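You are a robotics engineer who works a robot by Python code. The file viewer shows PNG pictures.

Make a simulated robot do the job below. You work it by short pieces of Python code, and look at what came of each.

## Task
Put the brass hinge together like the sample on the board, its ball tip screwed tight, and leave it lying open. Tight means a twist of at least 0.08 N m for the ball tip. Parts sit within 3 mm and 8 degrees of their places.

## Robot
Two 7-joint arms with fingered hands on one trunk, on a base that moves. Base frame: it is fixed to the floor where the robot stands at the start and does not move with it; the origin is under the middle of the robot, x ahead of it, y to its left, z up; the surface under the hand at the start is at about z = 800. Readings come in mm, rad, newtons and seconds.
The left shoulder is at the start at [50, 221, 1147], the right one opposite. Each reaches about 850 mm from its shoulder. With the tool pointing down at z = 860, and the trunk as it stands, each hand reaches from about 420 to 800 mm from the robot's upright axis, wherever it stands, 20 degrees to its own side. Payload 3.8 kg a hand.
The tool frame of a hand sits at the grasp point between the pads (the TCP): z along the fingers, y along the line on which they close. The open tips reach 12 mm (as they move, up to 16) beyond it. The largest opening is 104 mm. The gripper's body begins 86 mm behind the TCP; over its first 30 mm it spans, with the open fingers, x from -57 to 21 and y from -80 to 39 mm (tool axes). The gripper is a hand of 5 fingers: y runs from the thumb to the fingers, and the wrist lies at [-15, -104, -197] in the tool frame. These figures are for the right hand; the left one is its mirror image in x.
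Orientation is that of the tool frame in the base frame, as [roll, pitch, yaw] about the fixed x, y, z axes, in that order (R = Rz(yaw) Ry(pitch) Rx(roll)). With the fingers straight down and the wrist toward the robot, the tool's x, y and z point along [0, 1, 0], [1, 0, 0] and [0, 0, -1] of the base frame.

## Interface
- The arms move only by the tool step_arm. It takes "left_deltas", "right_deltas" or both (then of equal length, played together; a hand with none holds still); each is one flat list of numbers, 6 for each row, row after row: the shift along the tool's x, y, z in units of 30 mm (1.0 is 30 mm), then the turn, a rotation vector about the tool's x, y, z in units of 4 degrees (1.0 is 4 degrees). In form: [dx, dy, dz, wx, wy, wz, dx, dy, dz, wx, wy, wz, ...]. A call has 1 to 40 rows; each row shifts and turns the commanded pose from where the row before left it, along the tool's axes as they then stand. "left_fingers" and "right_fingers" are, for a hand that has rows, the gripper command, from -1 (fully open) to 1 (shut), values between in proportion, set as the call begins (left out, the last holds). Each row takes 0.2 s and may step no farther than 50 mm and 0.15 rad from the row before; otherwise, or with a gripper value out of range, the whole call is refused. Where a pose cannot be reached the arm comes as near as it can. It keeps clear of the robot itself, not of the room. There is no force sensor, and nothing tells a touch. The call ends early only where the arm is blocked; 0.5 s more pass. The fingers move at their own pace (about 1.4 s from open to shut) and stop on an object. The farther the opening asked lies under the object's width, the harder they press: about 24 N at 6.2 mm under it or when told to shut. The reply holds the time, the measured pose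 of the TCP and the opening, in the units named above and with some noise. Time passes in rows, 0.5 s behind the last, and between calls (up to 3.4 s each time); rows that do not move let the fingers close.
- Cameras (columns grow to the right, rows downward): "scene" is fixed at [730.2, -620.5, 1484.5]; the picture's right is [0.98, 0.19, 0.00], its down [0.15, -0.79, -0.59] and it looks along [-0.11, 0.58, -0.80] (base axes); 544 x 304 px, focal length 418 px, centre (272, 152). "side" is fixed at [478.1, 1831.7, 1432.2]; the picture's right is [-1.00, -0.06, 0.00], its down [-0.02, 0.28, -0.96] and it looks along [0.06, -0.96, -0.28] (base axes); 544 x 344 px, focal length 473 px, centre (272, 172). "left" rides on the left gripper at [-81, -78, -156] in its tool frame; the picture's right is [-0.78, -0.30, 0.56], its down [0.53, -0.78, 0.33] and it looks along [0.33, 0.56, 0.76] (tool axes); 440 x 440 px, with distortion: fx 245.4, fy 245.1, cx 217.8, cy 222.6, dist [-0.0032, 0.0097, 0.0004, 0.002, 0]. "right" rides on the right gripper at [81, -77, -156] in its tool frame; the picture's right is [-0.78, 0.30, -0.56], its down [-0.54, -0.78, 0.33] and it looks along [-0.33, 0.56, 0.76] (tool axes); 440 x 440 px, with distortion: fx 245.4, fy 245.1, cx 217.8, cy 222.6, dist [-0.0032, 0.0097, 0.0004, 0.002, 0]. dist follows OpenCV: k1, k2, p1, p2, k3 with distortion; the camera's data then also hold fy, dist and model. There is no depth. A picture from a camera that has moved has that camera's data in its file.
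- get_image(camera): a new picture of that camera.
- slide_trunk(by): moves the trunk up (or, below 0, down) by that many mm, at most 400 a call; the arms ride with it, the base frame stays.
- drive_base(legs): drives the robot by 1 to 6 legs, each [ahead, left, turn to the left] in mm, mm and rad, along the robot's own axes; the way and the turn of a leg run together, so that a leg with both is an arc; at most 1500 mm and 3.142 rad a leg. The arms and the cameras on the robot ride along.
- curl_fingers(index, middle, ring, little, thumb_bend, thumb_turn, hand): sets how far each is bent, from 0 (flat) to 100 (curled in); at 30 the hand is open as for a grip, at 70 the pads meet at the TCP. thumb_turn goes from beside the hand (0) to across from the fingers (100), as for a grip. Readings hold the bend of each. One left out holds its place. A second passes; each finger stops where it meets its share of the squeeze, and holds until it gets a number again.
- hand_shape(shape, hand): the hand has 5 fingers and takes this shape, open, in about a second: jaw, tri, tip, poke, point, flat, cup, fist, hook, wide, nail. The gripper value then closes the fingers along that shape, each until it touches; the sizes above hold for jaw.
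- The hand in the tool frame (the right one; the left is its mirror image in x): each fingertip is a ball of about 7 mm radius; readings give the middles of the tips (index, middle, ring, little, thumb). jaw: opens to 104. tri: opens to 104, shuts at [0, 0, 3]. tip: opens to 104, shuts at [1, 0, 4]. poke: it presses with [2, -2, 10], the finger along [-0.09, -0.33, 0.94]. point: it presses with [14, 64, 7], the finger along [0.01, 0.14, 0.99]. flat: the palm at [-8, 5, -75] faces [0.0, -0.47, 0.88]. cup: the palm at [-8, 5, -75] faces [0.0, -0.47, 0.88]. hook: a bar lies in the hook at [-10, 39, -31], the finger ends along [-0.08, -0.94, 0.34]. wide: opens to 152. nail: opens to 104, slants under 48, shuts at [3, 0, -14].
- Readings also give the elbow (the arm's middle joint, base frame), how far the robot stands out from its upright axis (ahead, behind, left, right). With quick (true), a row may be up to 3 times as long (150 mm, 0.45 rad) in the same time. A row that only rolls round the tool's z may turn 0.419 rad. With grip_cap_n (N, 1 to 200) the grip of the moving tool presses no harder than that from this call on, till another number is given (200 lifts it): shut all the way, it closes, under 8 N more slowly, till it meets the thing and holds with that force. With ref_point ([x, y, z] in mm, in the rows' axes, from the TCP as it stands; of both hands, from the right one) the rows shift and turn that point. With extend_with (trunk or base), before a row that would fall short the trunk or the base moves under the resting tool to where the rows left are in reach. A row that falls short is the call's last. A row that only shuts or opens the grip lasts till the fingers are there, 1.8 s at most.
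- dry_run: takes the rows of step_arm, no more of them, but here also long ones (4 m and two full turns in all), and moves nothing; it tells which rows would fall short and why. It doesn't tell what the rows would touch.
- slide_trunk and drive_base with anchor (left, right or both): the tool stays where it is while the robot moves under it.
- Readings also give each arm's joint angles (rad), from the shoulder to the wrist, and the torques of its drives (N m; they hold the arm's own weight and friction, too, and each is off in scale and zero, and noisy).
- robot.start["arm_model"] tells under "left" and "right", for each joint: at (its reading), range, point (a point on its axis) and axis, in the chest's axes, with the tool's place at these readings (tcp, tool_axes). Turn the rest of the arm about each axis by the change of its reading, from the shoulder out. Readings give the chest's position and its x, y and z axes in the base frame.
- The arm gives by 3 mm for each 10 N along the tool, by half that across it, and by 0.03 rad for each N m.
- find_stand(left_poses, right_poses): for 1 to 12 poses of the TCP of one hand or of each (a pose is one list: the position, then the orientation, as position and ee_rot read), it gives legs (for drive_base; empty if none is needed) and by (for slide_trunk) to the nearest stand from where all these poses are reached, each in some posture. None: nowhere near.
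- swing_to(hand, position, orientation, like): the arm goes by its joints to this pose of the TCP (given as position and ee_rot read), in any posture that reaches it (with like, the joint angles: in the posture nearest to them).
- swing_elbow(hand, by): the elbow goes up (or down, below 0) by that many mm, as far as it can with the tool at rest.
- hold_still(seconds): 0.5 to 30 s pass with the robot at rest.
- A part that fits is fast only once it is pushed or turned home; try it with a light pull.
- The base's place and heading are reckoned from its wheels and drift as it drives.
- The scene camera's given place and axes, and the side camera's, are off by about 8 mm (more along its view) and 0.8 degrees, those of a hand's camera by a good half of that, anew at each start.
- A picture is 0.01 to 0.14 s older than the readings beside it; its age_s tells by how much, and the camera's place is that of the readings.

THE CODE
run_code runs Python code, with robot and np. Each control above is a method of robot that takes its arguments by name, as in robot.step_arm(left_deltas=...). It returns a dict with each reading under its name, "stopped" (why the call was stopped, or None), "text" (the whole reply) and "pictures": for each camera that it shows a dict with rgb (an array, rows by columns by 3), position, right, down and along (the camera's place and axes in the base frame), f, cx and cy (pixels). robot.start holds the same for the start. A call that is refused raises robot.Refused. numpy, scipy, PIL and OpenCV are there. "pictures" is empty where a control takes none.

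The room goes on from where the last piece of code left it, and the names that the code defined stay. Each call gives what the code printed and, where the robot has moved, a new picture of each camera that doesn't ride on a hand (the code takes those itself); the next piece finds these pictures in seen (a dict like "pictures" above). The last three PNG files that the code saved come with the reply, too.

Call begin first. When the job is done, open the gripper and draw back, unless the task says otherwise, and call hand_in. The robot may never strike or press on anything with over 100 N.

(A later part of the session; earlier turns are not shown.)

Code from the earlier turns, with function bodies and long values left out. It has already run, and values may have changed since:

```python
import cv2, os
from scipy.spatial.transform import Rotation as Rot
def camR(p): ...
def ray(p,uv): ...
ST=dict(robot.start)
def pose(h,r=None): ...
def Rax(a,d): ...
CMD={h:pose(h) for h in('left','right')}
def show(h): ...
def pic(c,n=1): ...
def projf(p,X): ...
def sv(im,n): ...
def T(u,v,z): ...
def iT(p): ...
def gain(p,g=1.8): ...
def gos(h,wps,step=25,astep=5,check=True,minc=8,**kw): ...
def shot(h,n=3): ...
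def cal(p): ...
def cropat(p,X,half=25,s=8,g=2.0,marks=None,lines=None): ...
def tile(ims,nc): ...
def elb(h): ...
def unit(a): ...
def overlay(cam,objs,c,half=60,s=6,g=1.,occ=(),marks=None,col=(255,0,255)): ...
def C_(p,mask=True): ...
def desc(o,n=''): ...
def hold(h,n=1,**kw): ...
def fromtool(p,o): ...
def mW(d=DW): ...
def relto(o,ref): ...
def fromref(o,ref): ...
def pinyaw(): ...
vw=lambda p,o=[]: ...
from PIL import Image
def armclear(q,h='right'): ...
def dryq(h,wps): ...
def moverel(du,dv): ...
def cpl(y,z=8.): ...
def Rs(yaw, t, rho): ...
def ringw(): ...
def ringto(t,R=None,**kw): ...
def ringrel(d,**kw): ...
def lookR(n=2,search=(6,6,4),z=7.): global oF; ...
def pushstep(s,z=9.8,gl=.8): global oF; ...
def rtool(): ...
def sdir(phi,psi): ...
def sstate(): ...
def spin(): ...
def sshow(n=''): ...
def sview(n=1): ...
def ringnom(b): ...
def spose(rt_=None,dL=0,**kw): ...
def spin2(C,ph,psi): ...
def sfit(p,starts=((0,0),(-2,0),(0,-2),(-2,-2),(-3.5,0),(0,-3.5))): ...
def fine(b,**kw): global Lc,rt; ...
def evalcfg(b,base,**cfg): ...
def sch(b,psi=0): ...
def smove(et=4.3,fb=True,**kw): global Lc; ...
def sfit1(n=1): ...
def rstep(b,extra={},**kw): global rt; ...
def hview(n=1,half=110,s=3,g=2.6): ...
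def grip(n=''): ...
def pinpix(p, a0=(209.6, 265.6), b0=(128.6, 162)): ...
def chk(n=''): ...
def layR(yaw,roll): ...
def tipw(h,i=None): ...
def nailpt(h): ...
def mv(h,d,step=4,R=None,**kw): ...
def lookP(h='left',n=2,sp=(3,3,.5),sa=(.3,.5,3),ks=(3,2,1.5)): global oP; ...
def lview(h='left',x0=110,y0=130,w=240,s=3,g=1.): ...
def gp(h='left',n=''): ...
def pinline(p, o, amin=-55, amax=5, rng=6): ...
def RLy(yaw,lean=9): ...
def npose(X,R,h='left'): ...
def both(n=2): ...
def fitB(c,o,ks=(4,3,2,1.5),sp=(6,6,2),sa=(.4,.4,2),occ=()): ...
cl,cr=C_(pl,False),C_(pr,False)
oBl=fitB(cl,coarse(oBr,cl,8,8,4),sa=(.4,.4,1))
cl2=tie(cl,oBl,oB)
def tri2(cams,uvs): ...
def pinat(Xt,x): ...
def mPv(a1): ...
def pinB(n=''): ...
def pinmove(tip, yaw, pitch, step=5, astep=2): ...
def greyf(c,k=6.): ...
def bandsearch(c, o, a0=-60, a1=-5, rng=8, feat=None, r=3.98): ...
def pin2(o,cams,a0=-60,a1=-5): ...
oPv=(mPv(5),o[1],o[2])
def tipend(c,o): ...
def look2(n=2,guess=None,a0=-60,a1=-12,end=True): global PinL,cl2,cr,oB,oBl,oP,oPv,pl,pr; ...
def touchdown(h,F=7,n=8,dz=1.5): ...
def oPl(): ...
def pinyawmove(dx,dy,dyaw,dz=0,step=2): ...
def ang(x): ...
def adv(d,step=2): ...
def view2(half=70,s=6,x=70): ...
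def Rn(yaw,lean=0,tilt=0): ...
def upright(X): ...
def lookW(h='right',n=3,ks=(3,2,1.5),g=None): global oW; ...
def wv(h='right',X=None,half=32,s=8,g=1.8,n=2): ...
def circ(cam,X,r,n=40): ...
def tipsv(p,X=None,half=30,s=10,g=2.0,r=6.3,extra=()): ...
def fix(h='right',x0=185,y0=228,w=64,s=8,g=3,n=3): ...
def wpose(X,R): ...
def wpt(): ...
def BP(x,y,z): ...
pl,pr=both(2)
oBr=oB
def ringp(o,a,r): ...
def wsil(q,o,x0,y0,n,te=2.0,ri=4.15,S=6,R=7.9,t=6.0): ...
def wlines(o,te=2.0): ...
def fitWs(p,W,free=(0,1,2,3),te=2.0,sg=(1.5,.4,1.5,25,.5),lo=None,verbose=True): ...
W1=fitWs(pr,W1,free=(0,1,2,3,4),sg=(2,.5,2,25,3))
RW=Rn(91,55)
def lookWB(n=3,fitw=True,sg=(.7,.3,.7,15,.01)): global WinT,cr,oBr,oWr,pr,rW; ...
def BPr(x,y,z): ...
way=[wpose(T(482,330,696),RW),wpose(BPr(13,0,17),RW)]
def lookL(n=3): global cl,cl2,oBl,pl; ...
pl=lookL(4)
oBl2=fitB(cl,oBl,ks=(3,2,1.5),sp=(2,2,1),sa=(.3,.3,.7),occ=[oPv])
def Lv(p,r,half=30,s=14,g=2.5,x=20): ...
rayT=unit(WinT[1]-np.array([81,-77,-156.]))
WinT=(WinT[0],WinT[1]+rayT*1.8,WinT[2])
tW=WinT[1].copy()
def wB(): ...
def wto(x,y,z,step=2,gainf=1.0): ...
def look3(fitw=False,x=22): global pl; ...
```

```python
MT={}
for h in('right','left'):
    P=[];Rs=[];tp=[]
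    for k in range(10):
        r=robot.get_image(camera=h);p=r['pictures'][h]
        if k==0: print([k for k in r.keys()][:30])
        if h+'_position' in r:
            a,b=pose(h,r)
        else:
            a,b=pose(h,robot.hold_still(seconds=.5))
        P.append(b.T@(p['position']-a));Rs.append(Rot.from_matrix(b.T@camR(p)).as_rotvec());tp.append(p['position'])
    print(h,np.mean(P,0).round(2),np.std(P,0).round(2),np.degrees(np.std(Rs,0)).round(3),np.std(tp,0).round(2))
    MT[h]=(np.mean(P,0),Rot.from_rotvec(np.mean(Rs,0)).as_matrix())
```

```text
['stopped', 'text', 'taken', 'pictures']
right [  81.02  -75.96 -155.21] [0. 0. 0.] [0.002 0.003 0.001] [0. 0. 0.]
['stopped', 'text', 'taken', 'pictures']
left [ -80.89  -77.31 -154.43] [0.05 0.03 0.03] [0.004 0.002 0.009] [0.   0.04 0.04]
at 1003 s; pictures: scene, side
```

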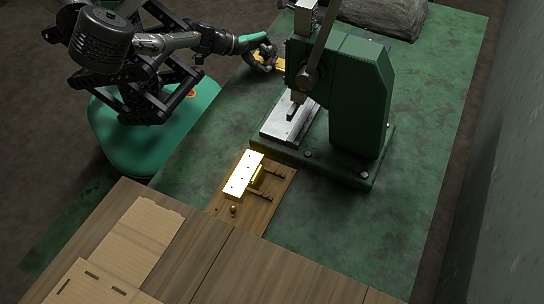

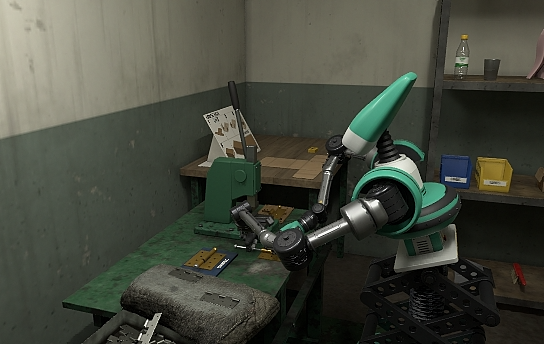

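```python
def camtool(p):
    t,M=MT[p['h']];R=camR(p)@M.T;p['tR0'],p['tp0']=p['tR'],p['tp'];p['tR']=R;p['tp']=p['position']-R@t;return p
_shot0=shot if '_shot0' not in globals() else _shot0
def shot(h,n=3): return camtool(_shot0(h,n))
pr=shot('right',4);q=cal(pr);o_,v_=ray(q,(213.7,264.2));v_=unit(v_)
print('cal cam in tool',((q['position']-pr['tp'])@pr['tR']).round(1))
for D in (182,184,186,188,190):
    X=o_+v_*D;print(D,((X-pr['tp'])@pr['tR']).round(1),((X-oBr[1])@oBr[2]).round(1))
print(pr['tips'][[0,4]])
pl=shot('left',4)
ims=[]
for D in (183,186,189):
    X=o_+v_*D;w=(mW(),X,fromtool(pr,WinT)[2]);ims.append(Lv(pl,relto(w,oBr),half=22,s=14,g=3))
sv(tile(ims,3),'a.png')
```

```text
cal cam in tool [  83.   -79.9 -160.9]
182 [  7.6  -4.9 -13.2] [ 8.9 -6.1  4.7]
184 [  6.8  -4.1 -11.6] [10.7 -5.3  4.4]
186 [  6.   -3.2 -10. ] [12.5 -4.4  4.1]
188 [ 5.1 -2.4 -8.4] [14.3 -3.6  3.9]
190 [ 4.3 -1.6 -6.7] [16.1 -2.8  3.6]
[[  3.3  12.3 -13.7]
 [  3.3 -12.8 -14.4]]
at 1004 s; pictures: scene, side, a.png
```

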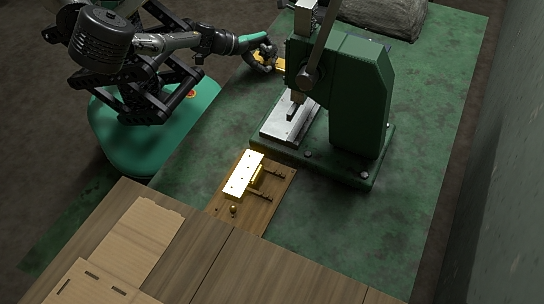

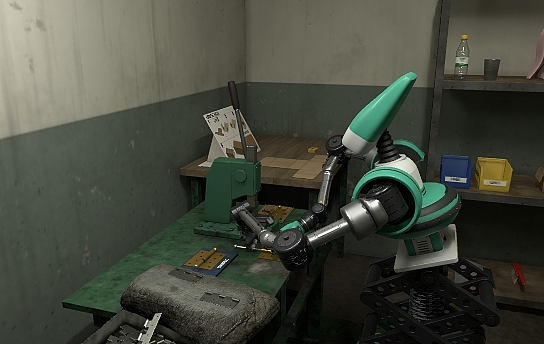

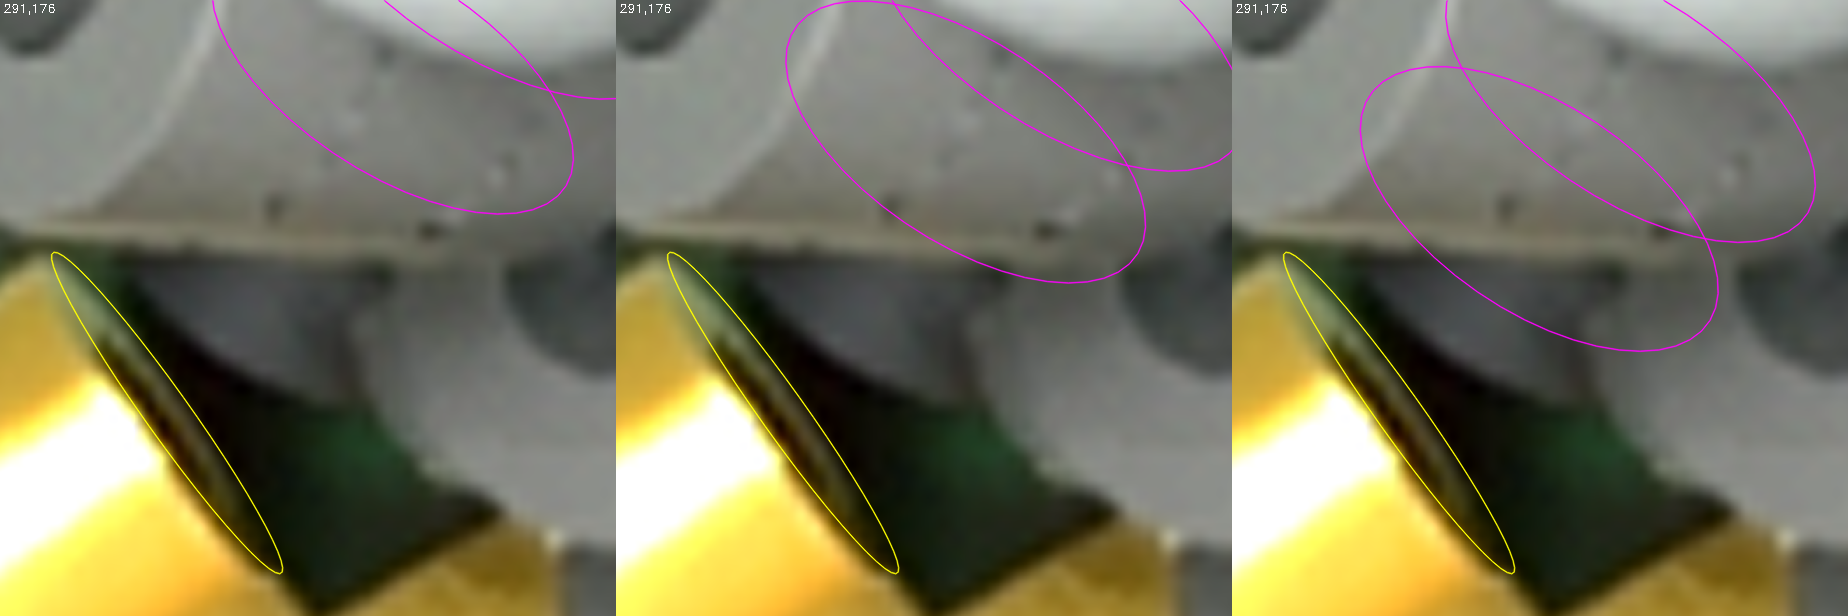

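```python
X=o_+v_*192;WinT=(mW(),(X-pr['tp'])@pr['tR'],WinT[2]);tW=WinT[1].copy()
def wto(x,y,z,step=1.5):
    d=np.array([x,y,z])-rW[1];mv('right',oBr[2]@d,step=step)
r=lookWB(fitw=False)
wto(20,0,2.5);look3()
```

```text
B p [469.35 380.67 676.5 ] yaw 1.09 pitch 0.32 roll 0.29
  washer in B [17.6 -2.3  3.2] tilt from flat 58.2 side 0.1 w 10.6
  B p [469.21 379.75 678.42] yaw 1.13 pitch 0.30 roll 0.34
  washer in B [19.4 -0.6  2.8] tilt from flat 58.3 side 0.1 w 10.6
at 1007 s; pictures: scene, side, a.png, b.png
```

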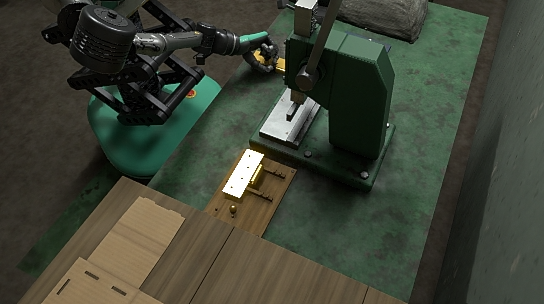

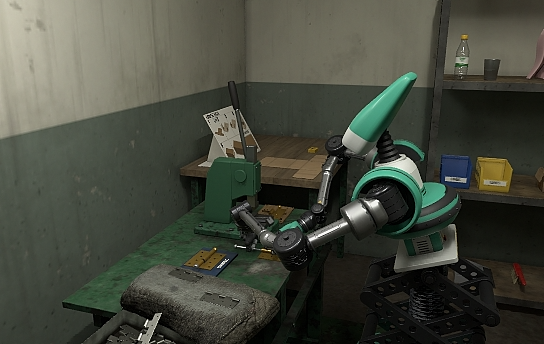

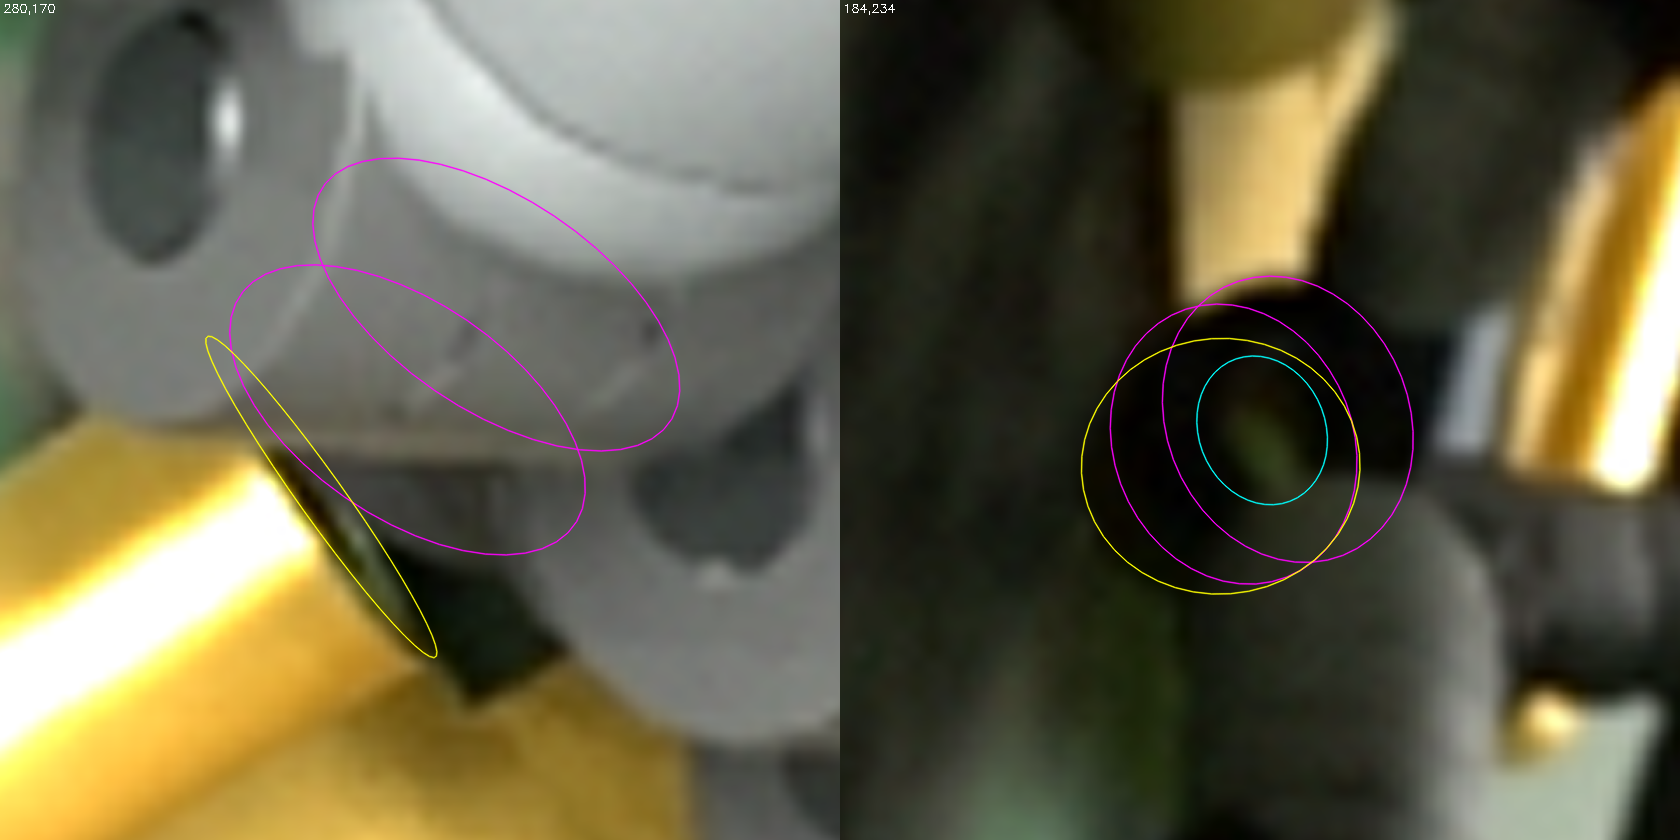

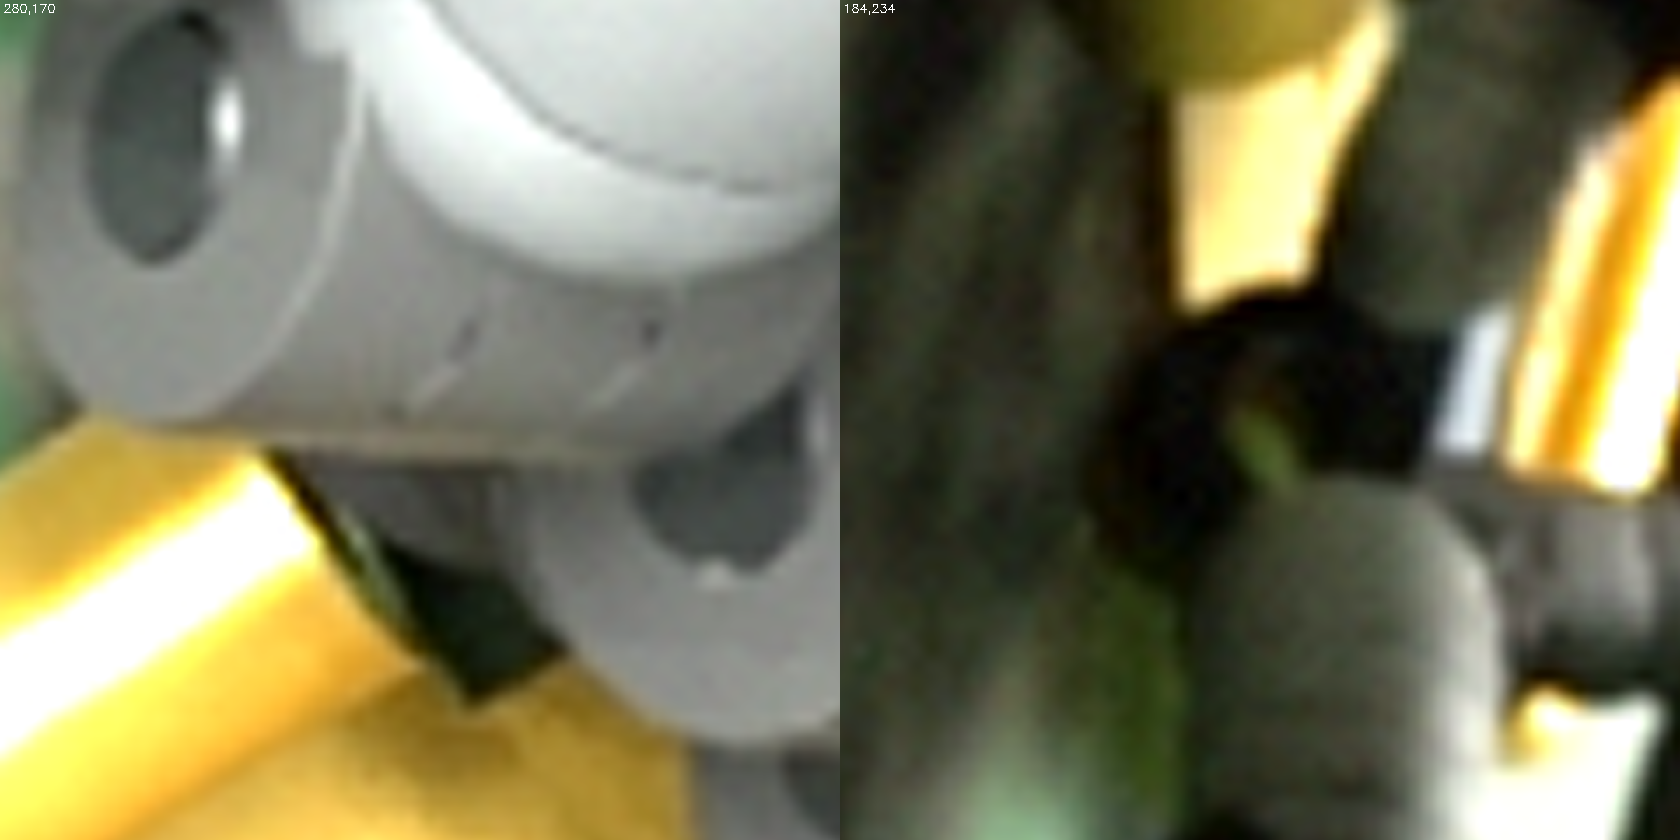

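```python
wto(22.3,0,1.3,step=1);look3()
```

```text
B p [468.95 378.4  677.11] yaw 1.26 pitch 0.26 roll 0.02
  washer in B [22.4  2.   0.2] tilt from flat 58.2 side 0.1 w 10.6
at 1009 s; pictures: scene, side, a.png, b.png
```

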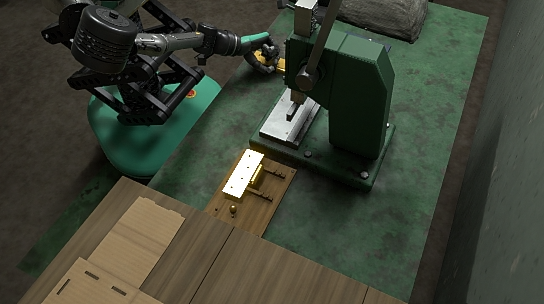

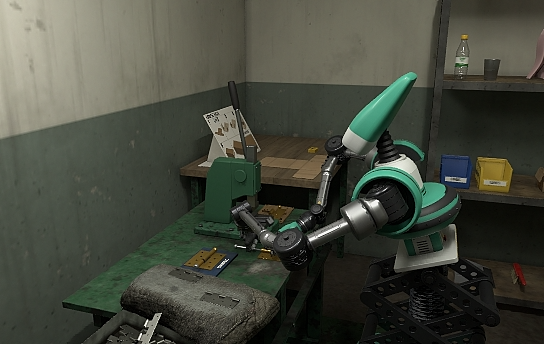

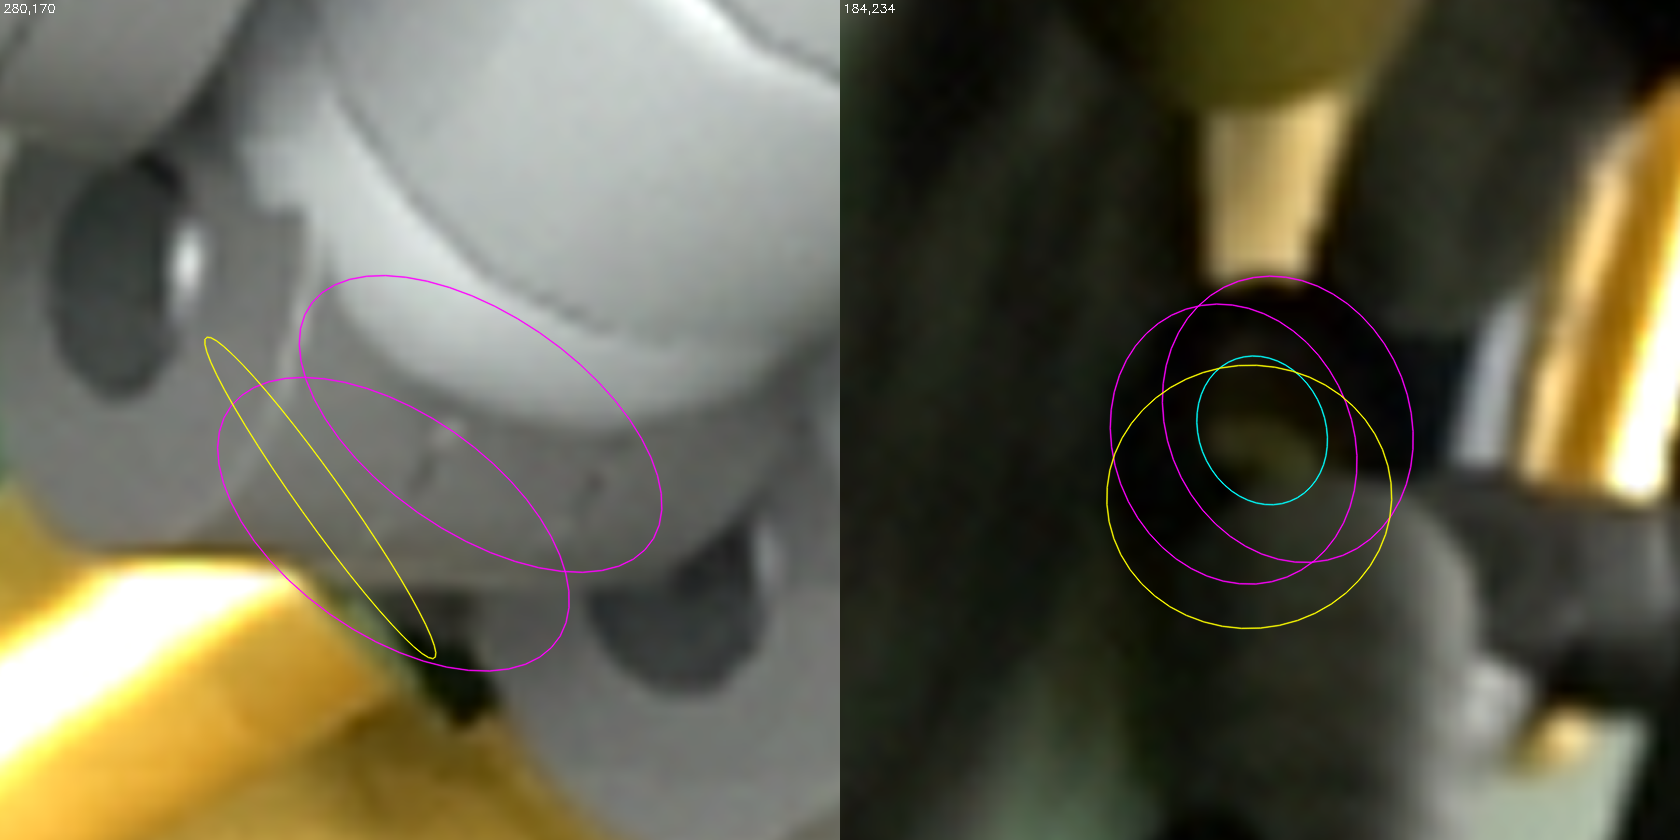

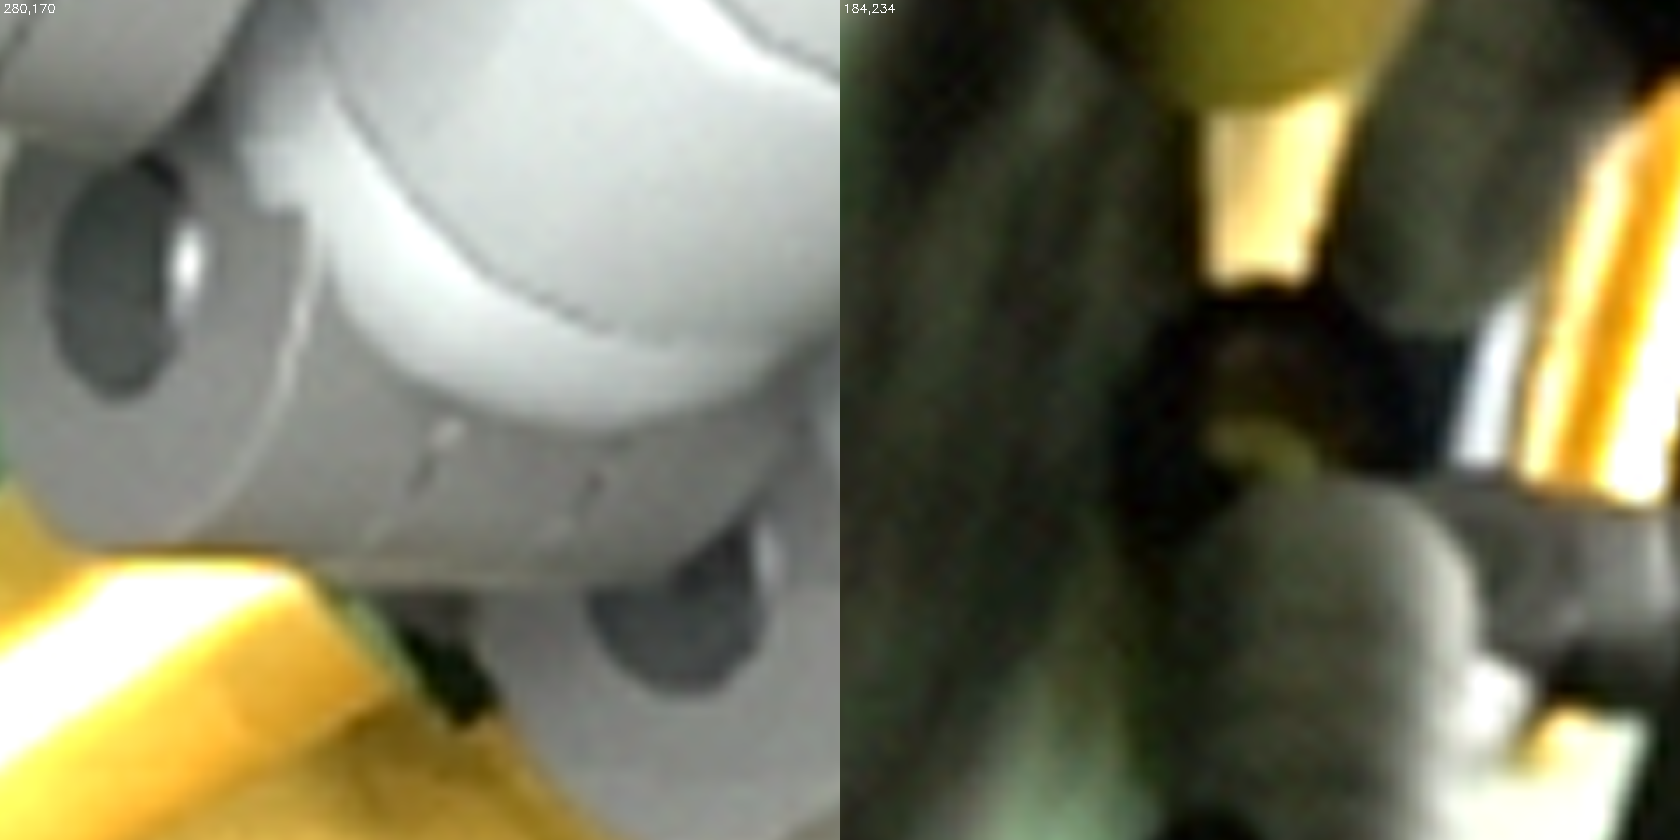

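```python
def picf(c,n):
    return np.mean([robot.get_image(camera=c)['pictures'][c]['rgb'].astype(np.float32) for i in range(n)],0)
def dview(F,x0=192,y0=242,w=44,s=12,gam=.5,top=70,lines=None,q=None):
    M=np.array([[s,0,(-x0+.5)*s-.5],[0,s,(-y0+.5)*s-.5]],float)
    im=cv2.warpAffine(np.clip(255*(np.clip(F,0,255)/top)**gam,0,255).astype(np.uint8),M,(w*s,w*s),flags=cv2.INTER_CUBIC)
    for ln,col in (lines or []):
        cv2.polylines(im,[np.round((projf(q,np.array(ln))@M[:,:2].T+M[:,2])*16).astype(np.int32)],False,col,1,cv2.LINE_AA,4)
    return im
cl_=lambda P:np.vstack([P,P[:1]])
F=picf('right',16);q=cal(pr)
ims=[dview(F)]
for a in(0,16,32):
    w=fromtool(pr,(WinT[0],WinT[1],Rax([0,1,0],-a)@WinT[2]));r=relto(w,oBr)[2][:,0];print(np.degrees(np.arctan2(-r[0],r[2])))
    ims.append(dview(F,q=q,lines=[(cl_(ringp(w,3,7.9)),(255,0,255)),(cl_(ringp(w,-3,7.9)),(255,0,255)),(cl_(ringp(w,1.2,4.15)),(0,255,255)),(cl_(ringp(w,-1.2,4.15)),(0,255,255))]))
ims.append(dview(F,q=q,lines=[(cl_(ringp(oBr,26.75,7.95)),(255,255,0)),(cl_(ringp(oBr,26.75,4.2)),(255,255,0))]))
sv(tile(ims,3),'a.png')
sv(overlay(cr,[oBr],BP(0,0,0),70,6,2),'b.png')
```

```text
58.23856233813004
74.23854099086523
90.23848406860174
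at 1009 s; pictures: a.png, b.png
```

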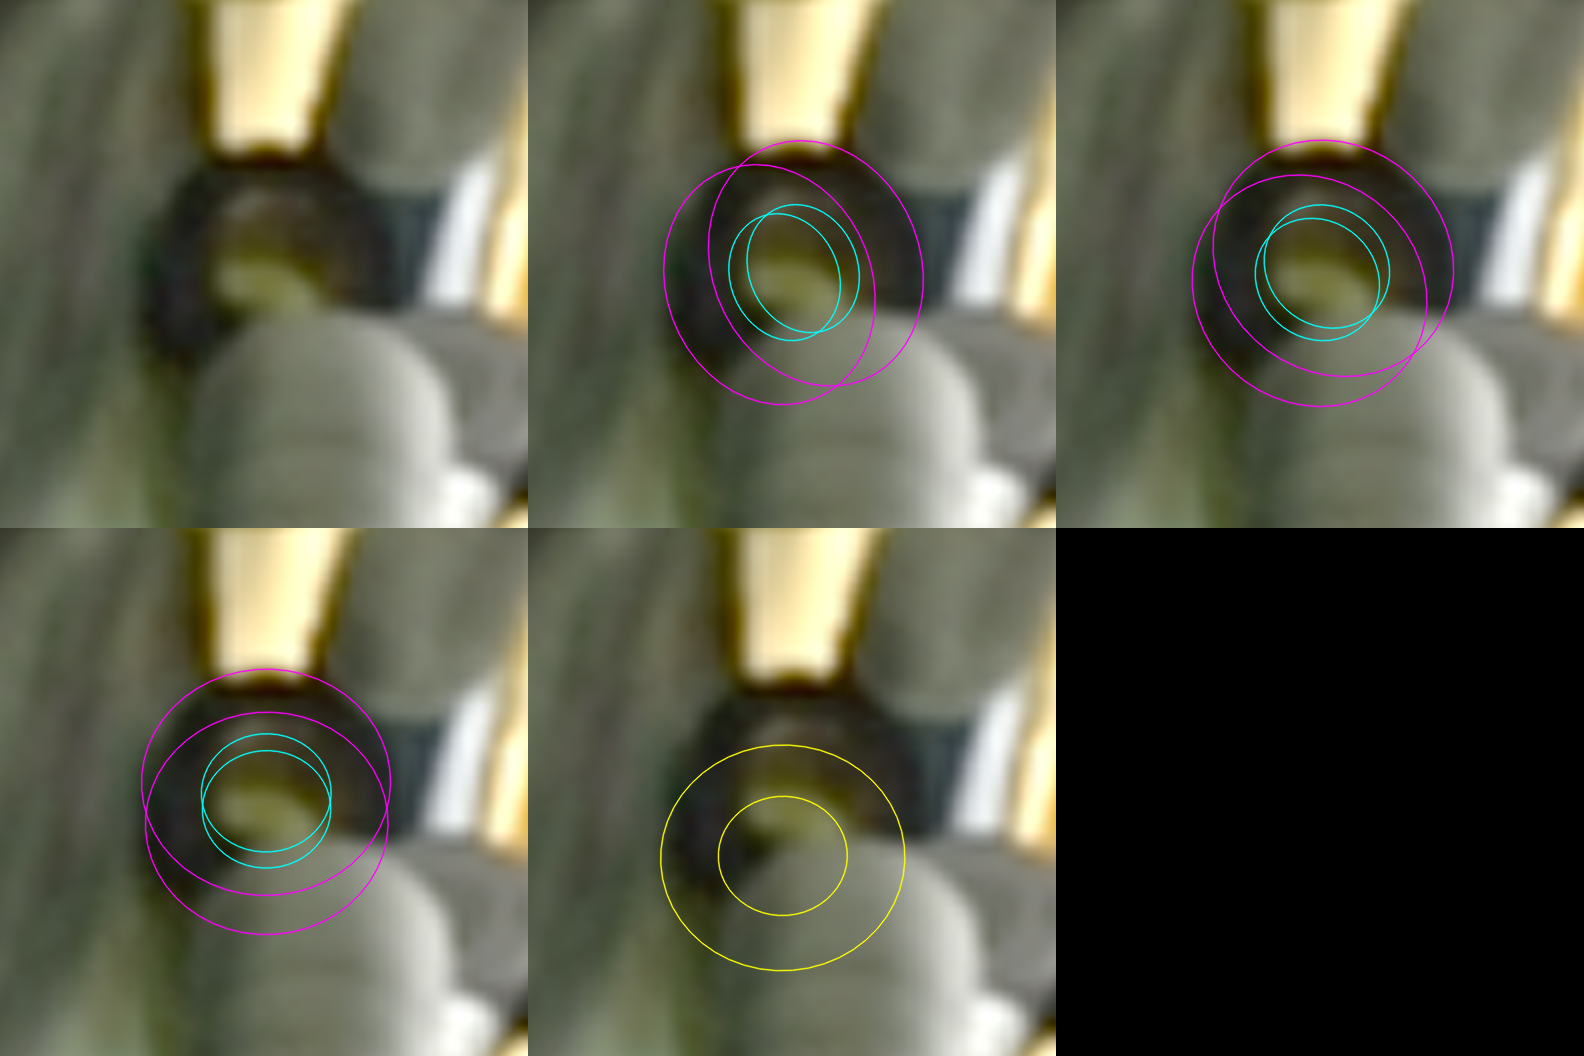

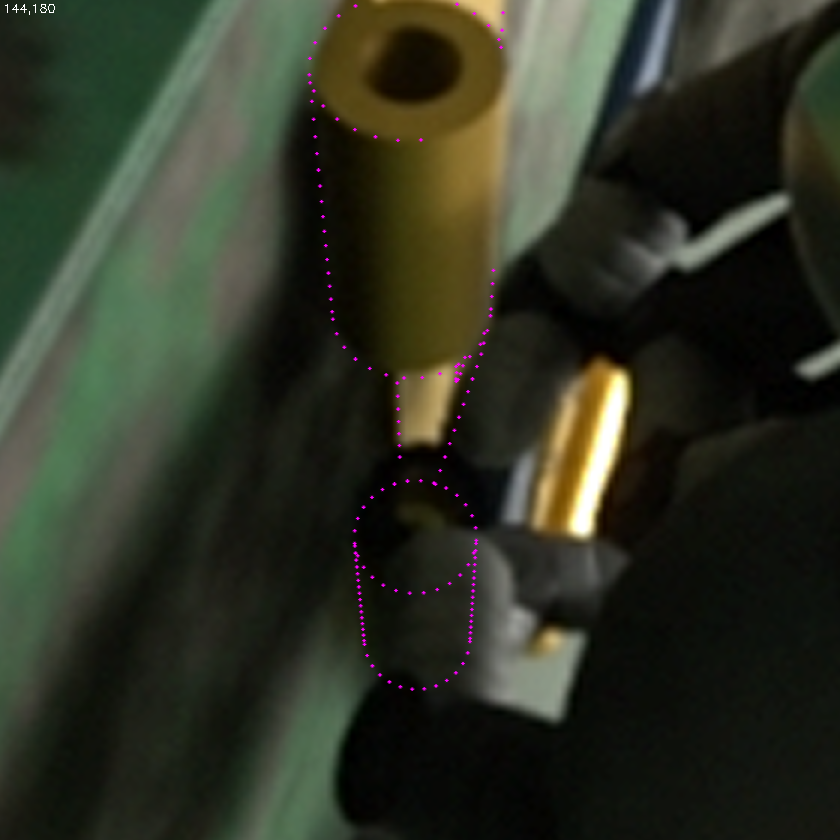

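```python
WinT=(WinT[0],WinT[1],Rax([0,1,0],-16)@WinT[2])
def look4(n=12):
    global F
    r=lookWB(n=4,fitw=False);F=picf('right',n);q=cal(pr);w=oWr
    a=dview(F,s=14);b=dview(F,s=14,q=q,lines=[(cl_(ringp(w,3,7.9)),(255,0,255)),(cl_(ringp(w,-3,7.9)),(255,0,255)),(cl_(ringp(w,0,4.15)),(0,255,255)),(cl_(ringp(oBr,26.75,4.2)),(255,255,0))])
    pl=pic('left',2);c=cv2.resize(np.ascontiguousarray(gain(pl,1.5)['rgb'][180:268,235:323]),None,fx=7,fy=7,interpolation=cv2.INTER_CUBIC)
    sv(tile([a,b,c],3),'a.png')
wto(23.2,0,0.5,step=1);look4()
```

```text
B p [470.22 377.99 677.42] yaw 1.49 pitch 0.25 roll 0.02
  washer in B [22.8  0.3 -0.1] tilt from flat 74.3 side 0.3 w 10.7
at 1010 s; pictures: scene, side, a.png
```

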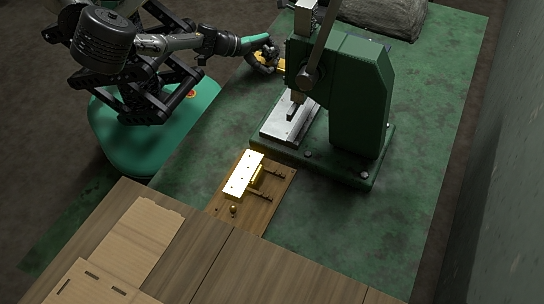

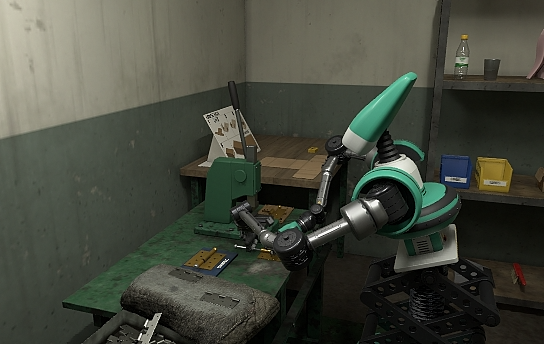

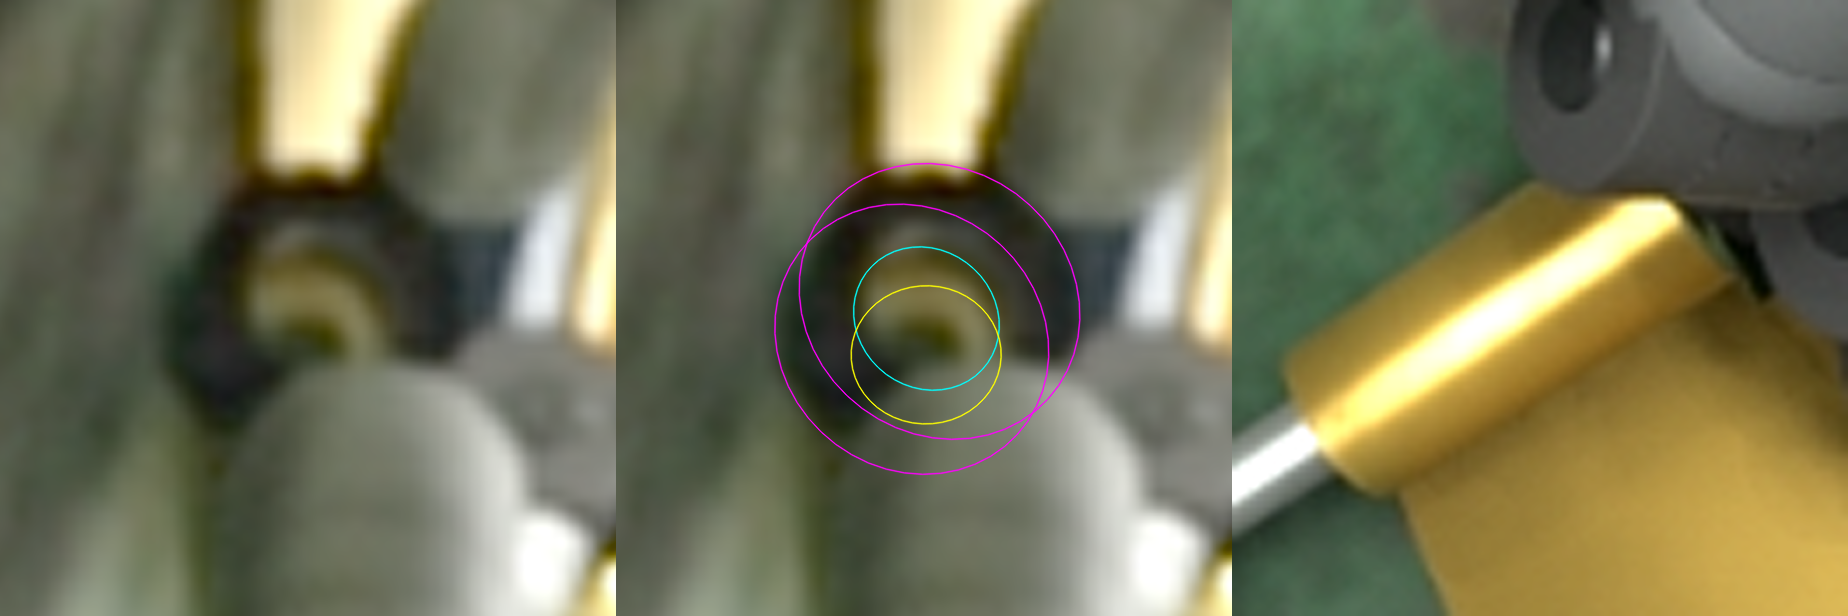

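```python
n0=nailpt('left').copy()
adv(6,step=1.5);print('left moved',((nailpt('left')-n0)@oBr[2]).round(1));gp('left');look4()
```

```text
left moved [-5.8 -0.5  0. ]
 w 3.2 [-5.3, 7.0, -13.5] [-2.5, -10.3, -15.4] z 9.4 t 1011.2
  B p [470.37 378.09 677.35] yaw 1.54 pitch 0.22 roll 0.01
  washer in B [22.7  0.1 -0. ] tilt from flat 74.3 side 0.3 w 10.7
at 1012 s; pictures: scene, side, a.png
```

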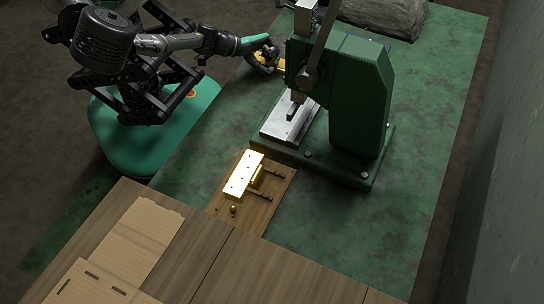

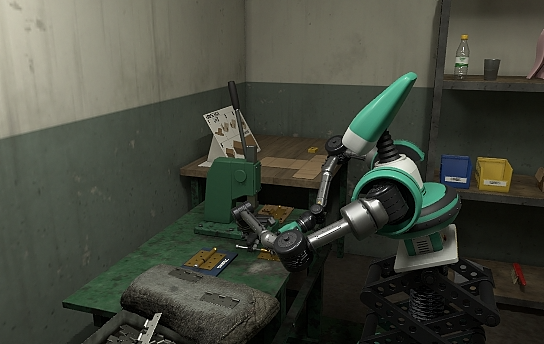

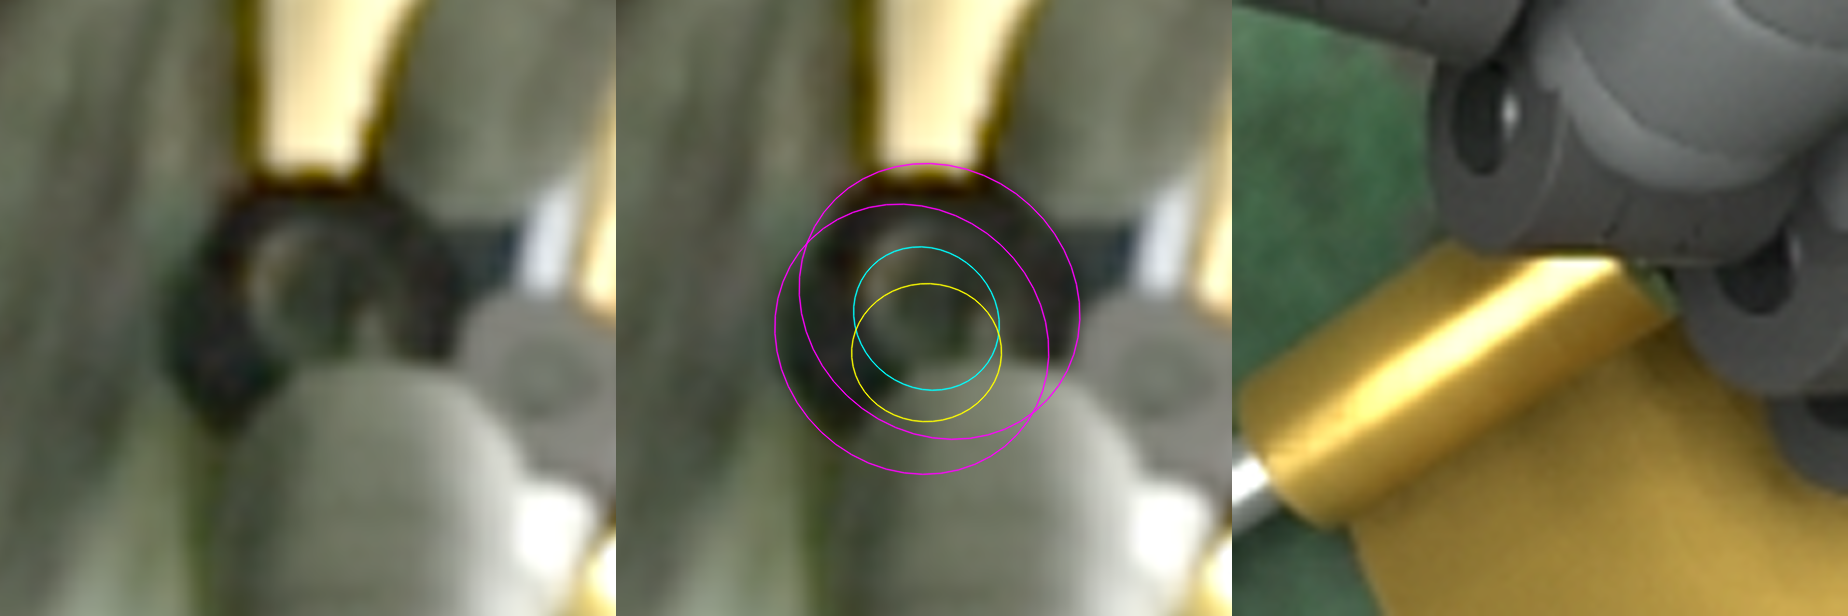

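```python
adv(4,step=1.5);print('left moved',((nailpt('left')-n0)@oBr[2]).round(1));gp('left');look4()
a1=np.array(Image.open('a.png'))
adv(4,step=1.5);print('left moved',((nailpt('left')-n0)@oBr[2]).round(1));gp('left');look4()
sv(np.vstack([a1,np.array(Image.open('a.png'))]),'a.png')
```

```text
left moved [-9.2 -1.9 -0.8]
 w 3.2 [-5.3, 7.0, -13.5] [-2.5, -10.3, -15.4] z 8.6 t 1012.8
  B p [470.72 378.53 677.24] yaw 1.37 pitch 0.07 roll 0.05
  washer in B [22.6 -0.1  0.1] tilt from flat 74.5 side 0.1 w 10.0
left moved [-13.   -0.2  -0.2]
 w 3.2 [-5.3, 7.0, -13.5] [-2.5, -10.3, -15.4] z 9.2 t 1014.0
  B p [470.86 378.62 677.12] yaw 1.32 pitch 0.05 roll 0.12
  washer in B [22.3 -0.2  0.2] tilt from flat 74.5 side 0.1 w 10.0
at 1015 s; pictures: scene, side, a.png
```

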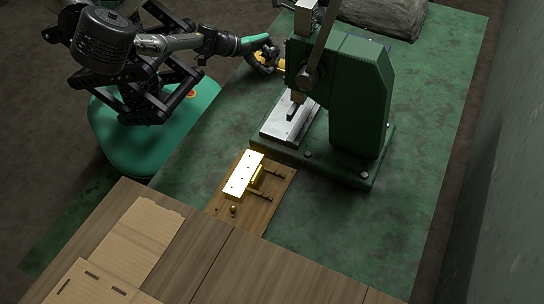

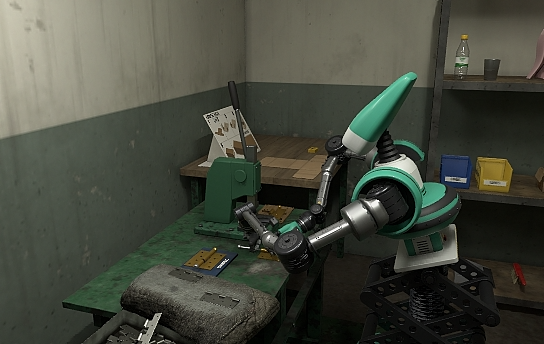

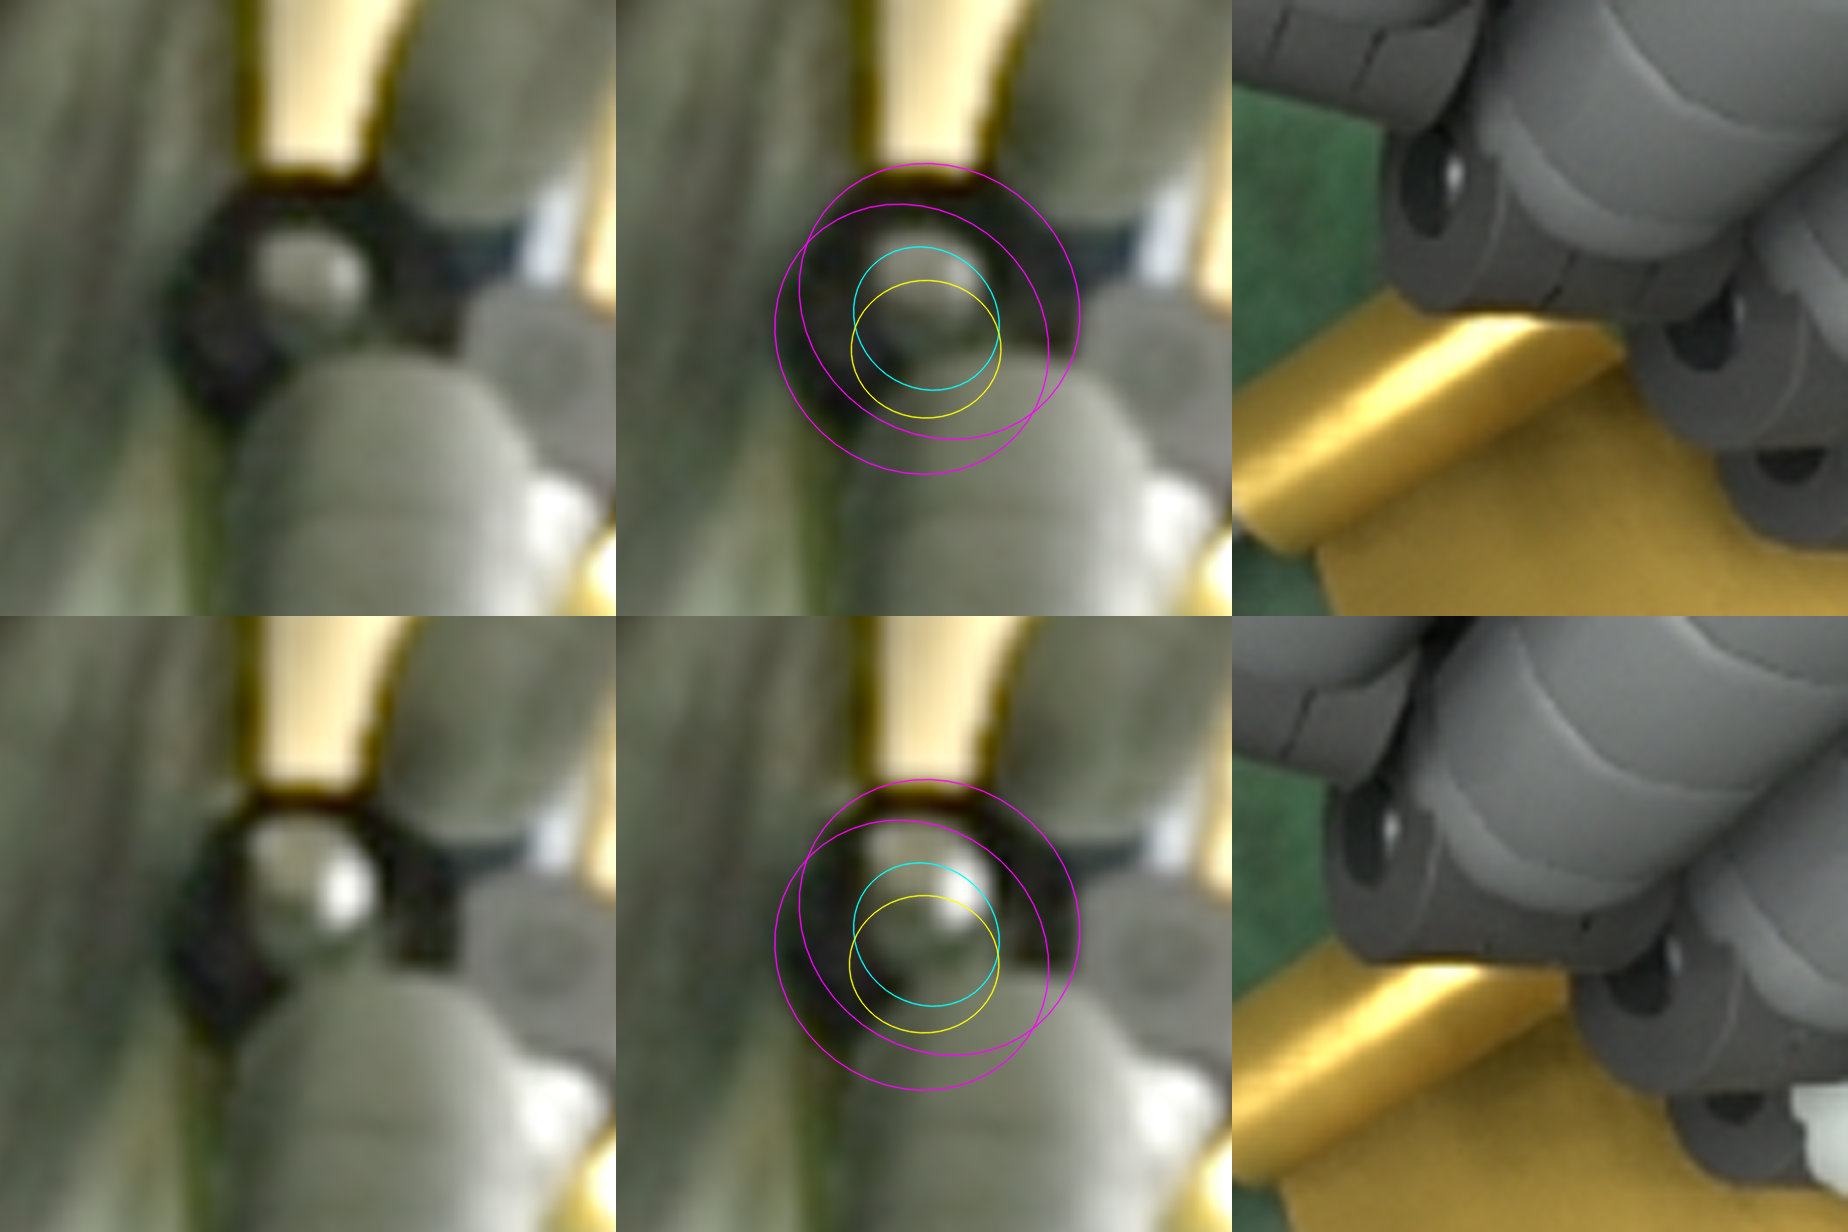

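```python
adv(4,step=1.5);print('left moved',((nailpt('left')-n0)@oBr[2]).round(1));gp('left');look4()
a1=np.array(Image.open('a.png'))
hold('right',2,fingers=0.58,grip_cap_n=200);gp('right');look4()
sv(np.vstack([a1,np.array(Image.open('a.png'))]),'a.png')
```

```text
left moved [-15.7  -1.3  -1.3]
 w 3.3 [-5.3, 7.0, -13.5] [-2.5, -10.3, -15.4] z 8.1 t 1015.4
  B p [470.59 378.13 677.25] yaw 1.25 pitch 0.03 roll 0.02
  washer in B [22.3  0.1 -0. ] tilt from flat 74.5 side 0.0 w 10.6
right pos [581.5 238.1 676.3] err [-1.335  1.787 -2.548] aerr [-0.002  0.35   0.151] w 21.8 q [-1.115  2.539  0.873  2.154 -0.213 -0.733  0.745] t 1017.4
 w 21.8 [2.1, 17.3, -13.8] [2.5, -19.3, -14.3] z 12.5 t 1017.4
  B p [470.91 378.67 677.04] yaw 1.35 pitch 0.04 roll 0.07
  washer in B [22.4 -0.5  0. ] tilt from flat 74.5 side 0.1 w 21.8
at 1018 s; pictures: scene, side, a.png
```

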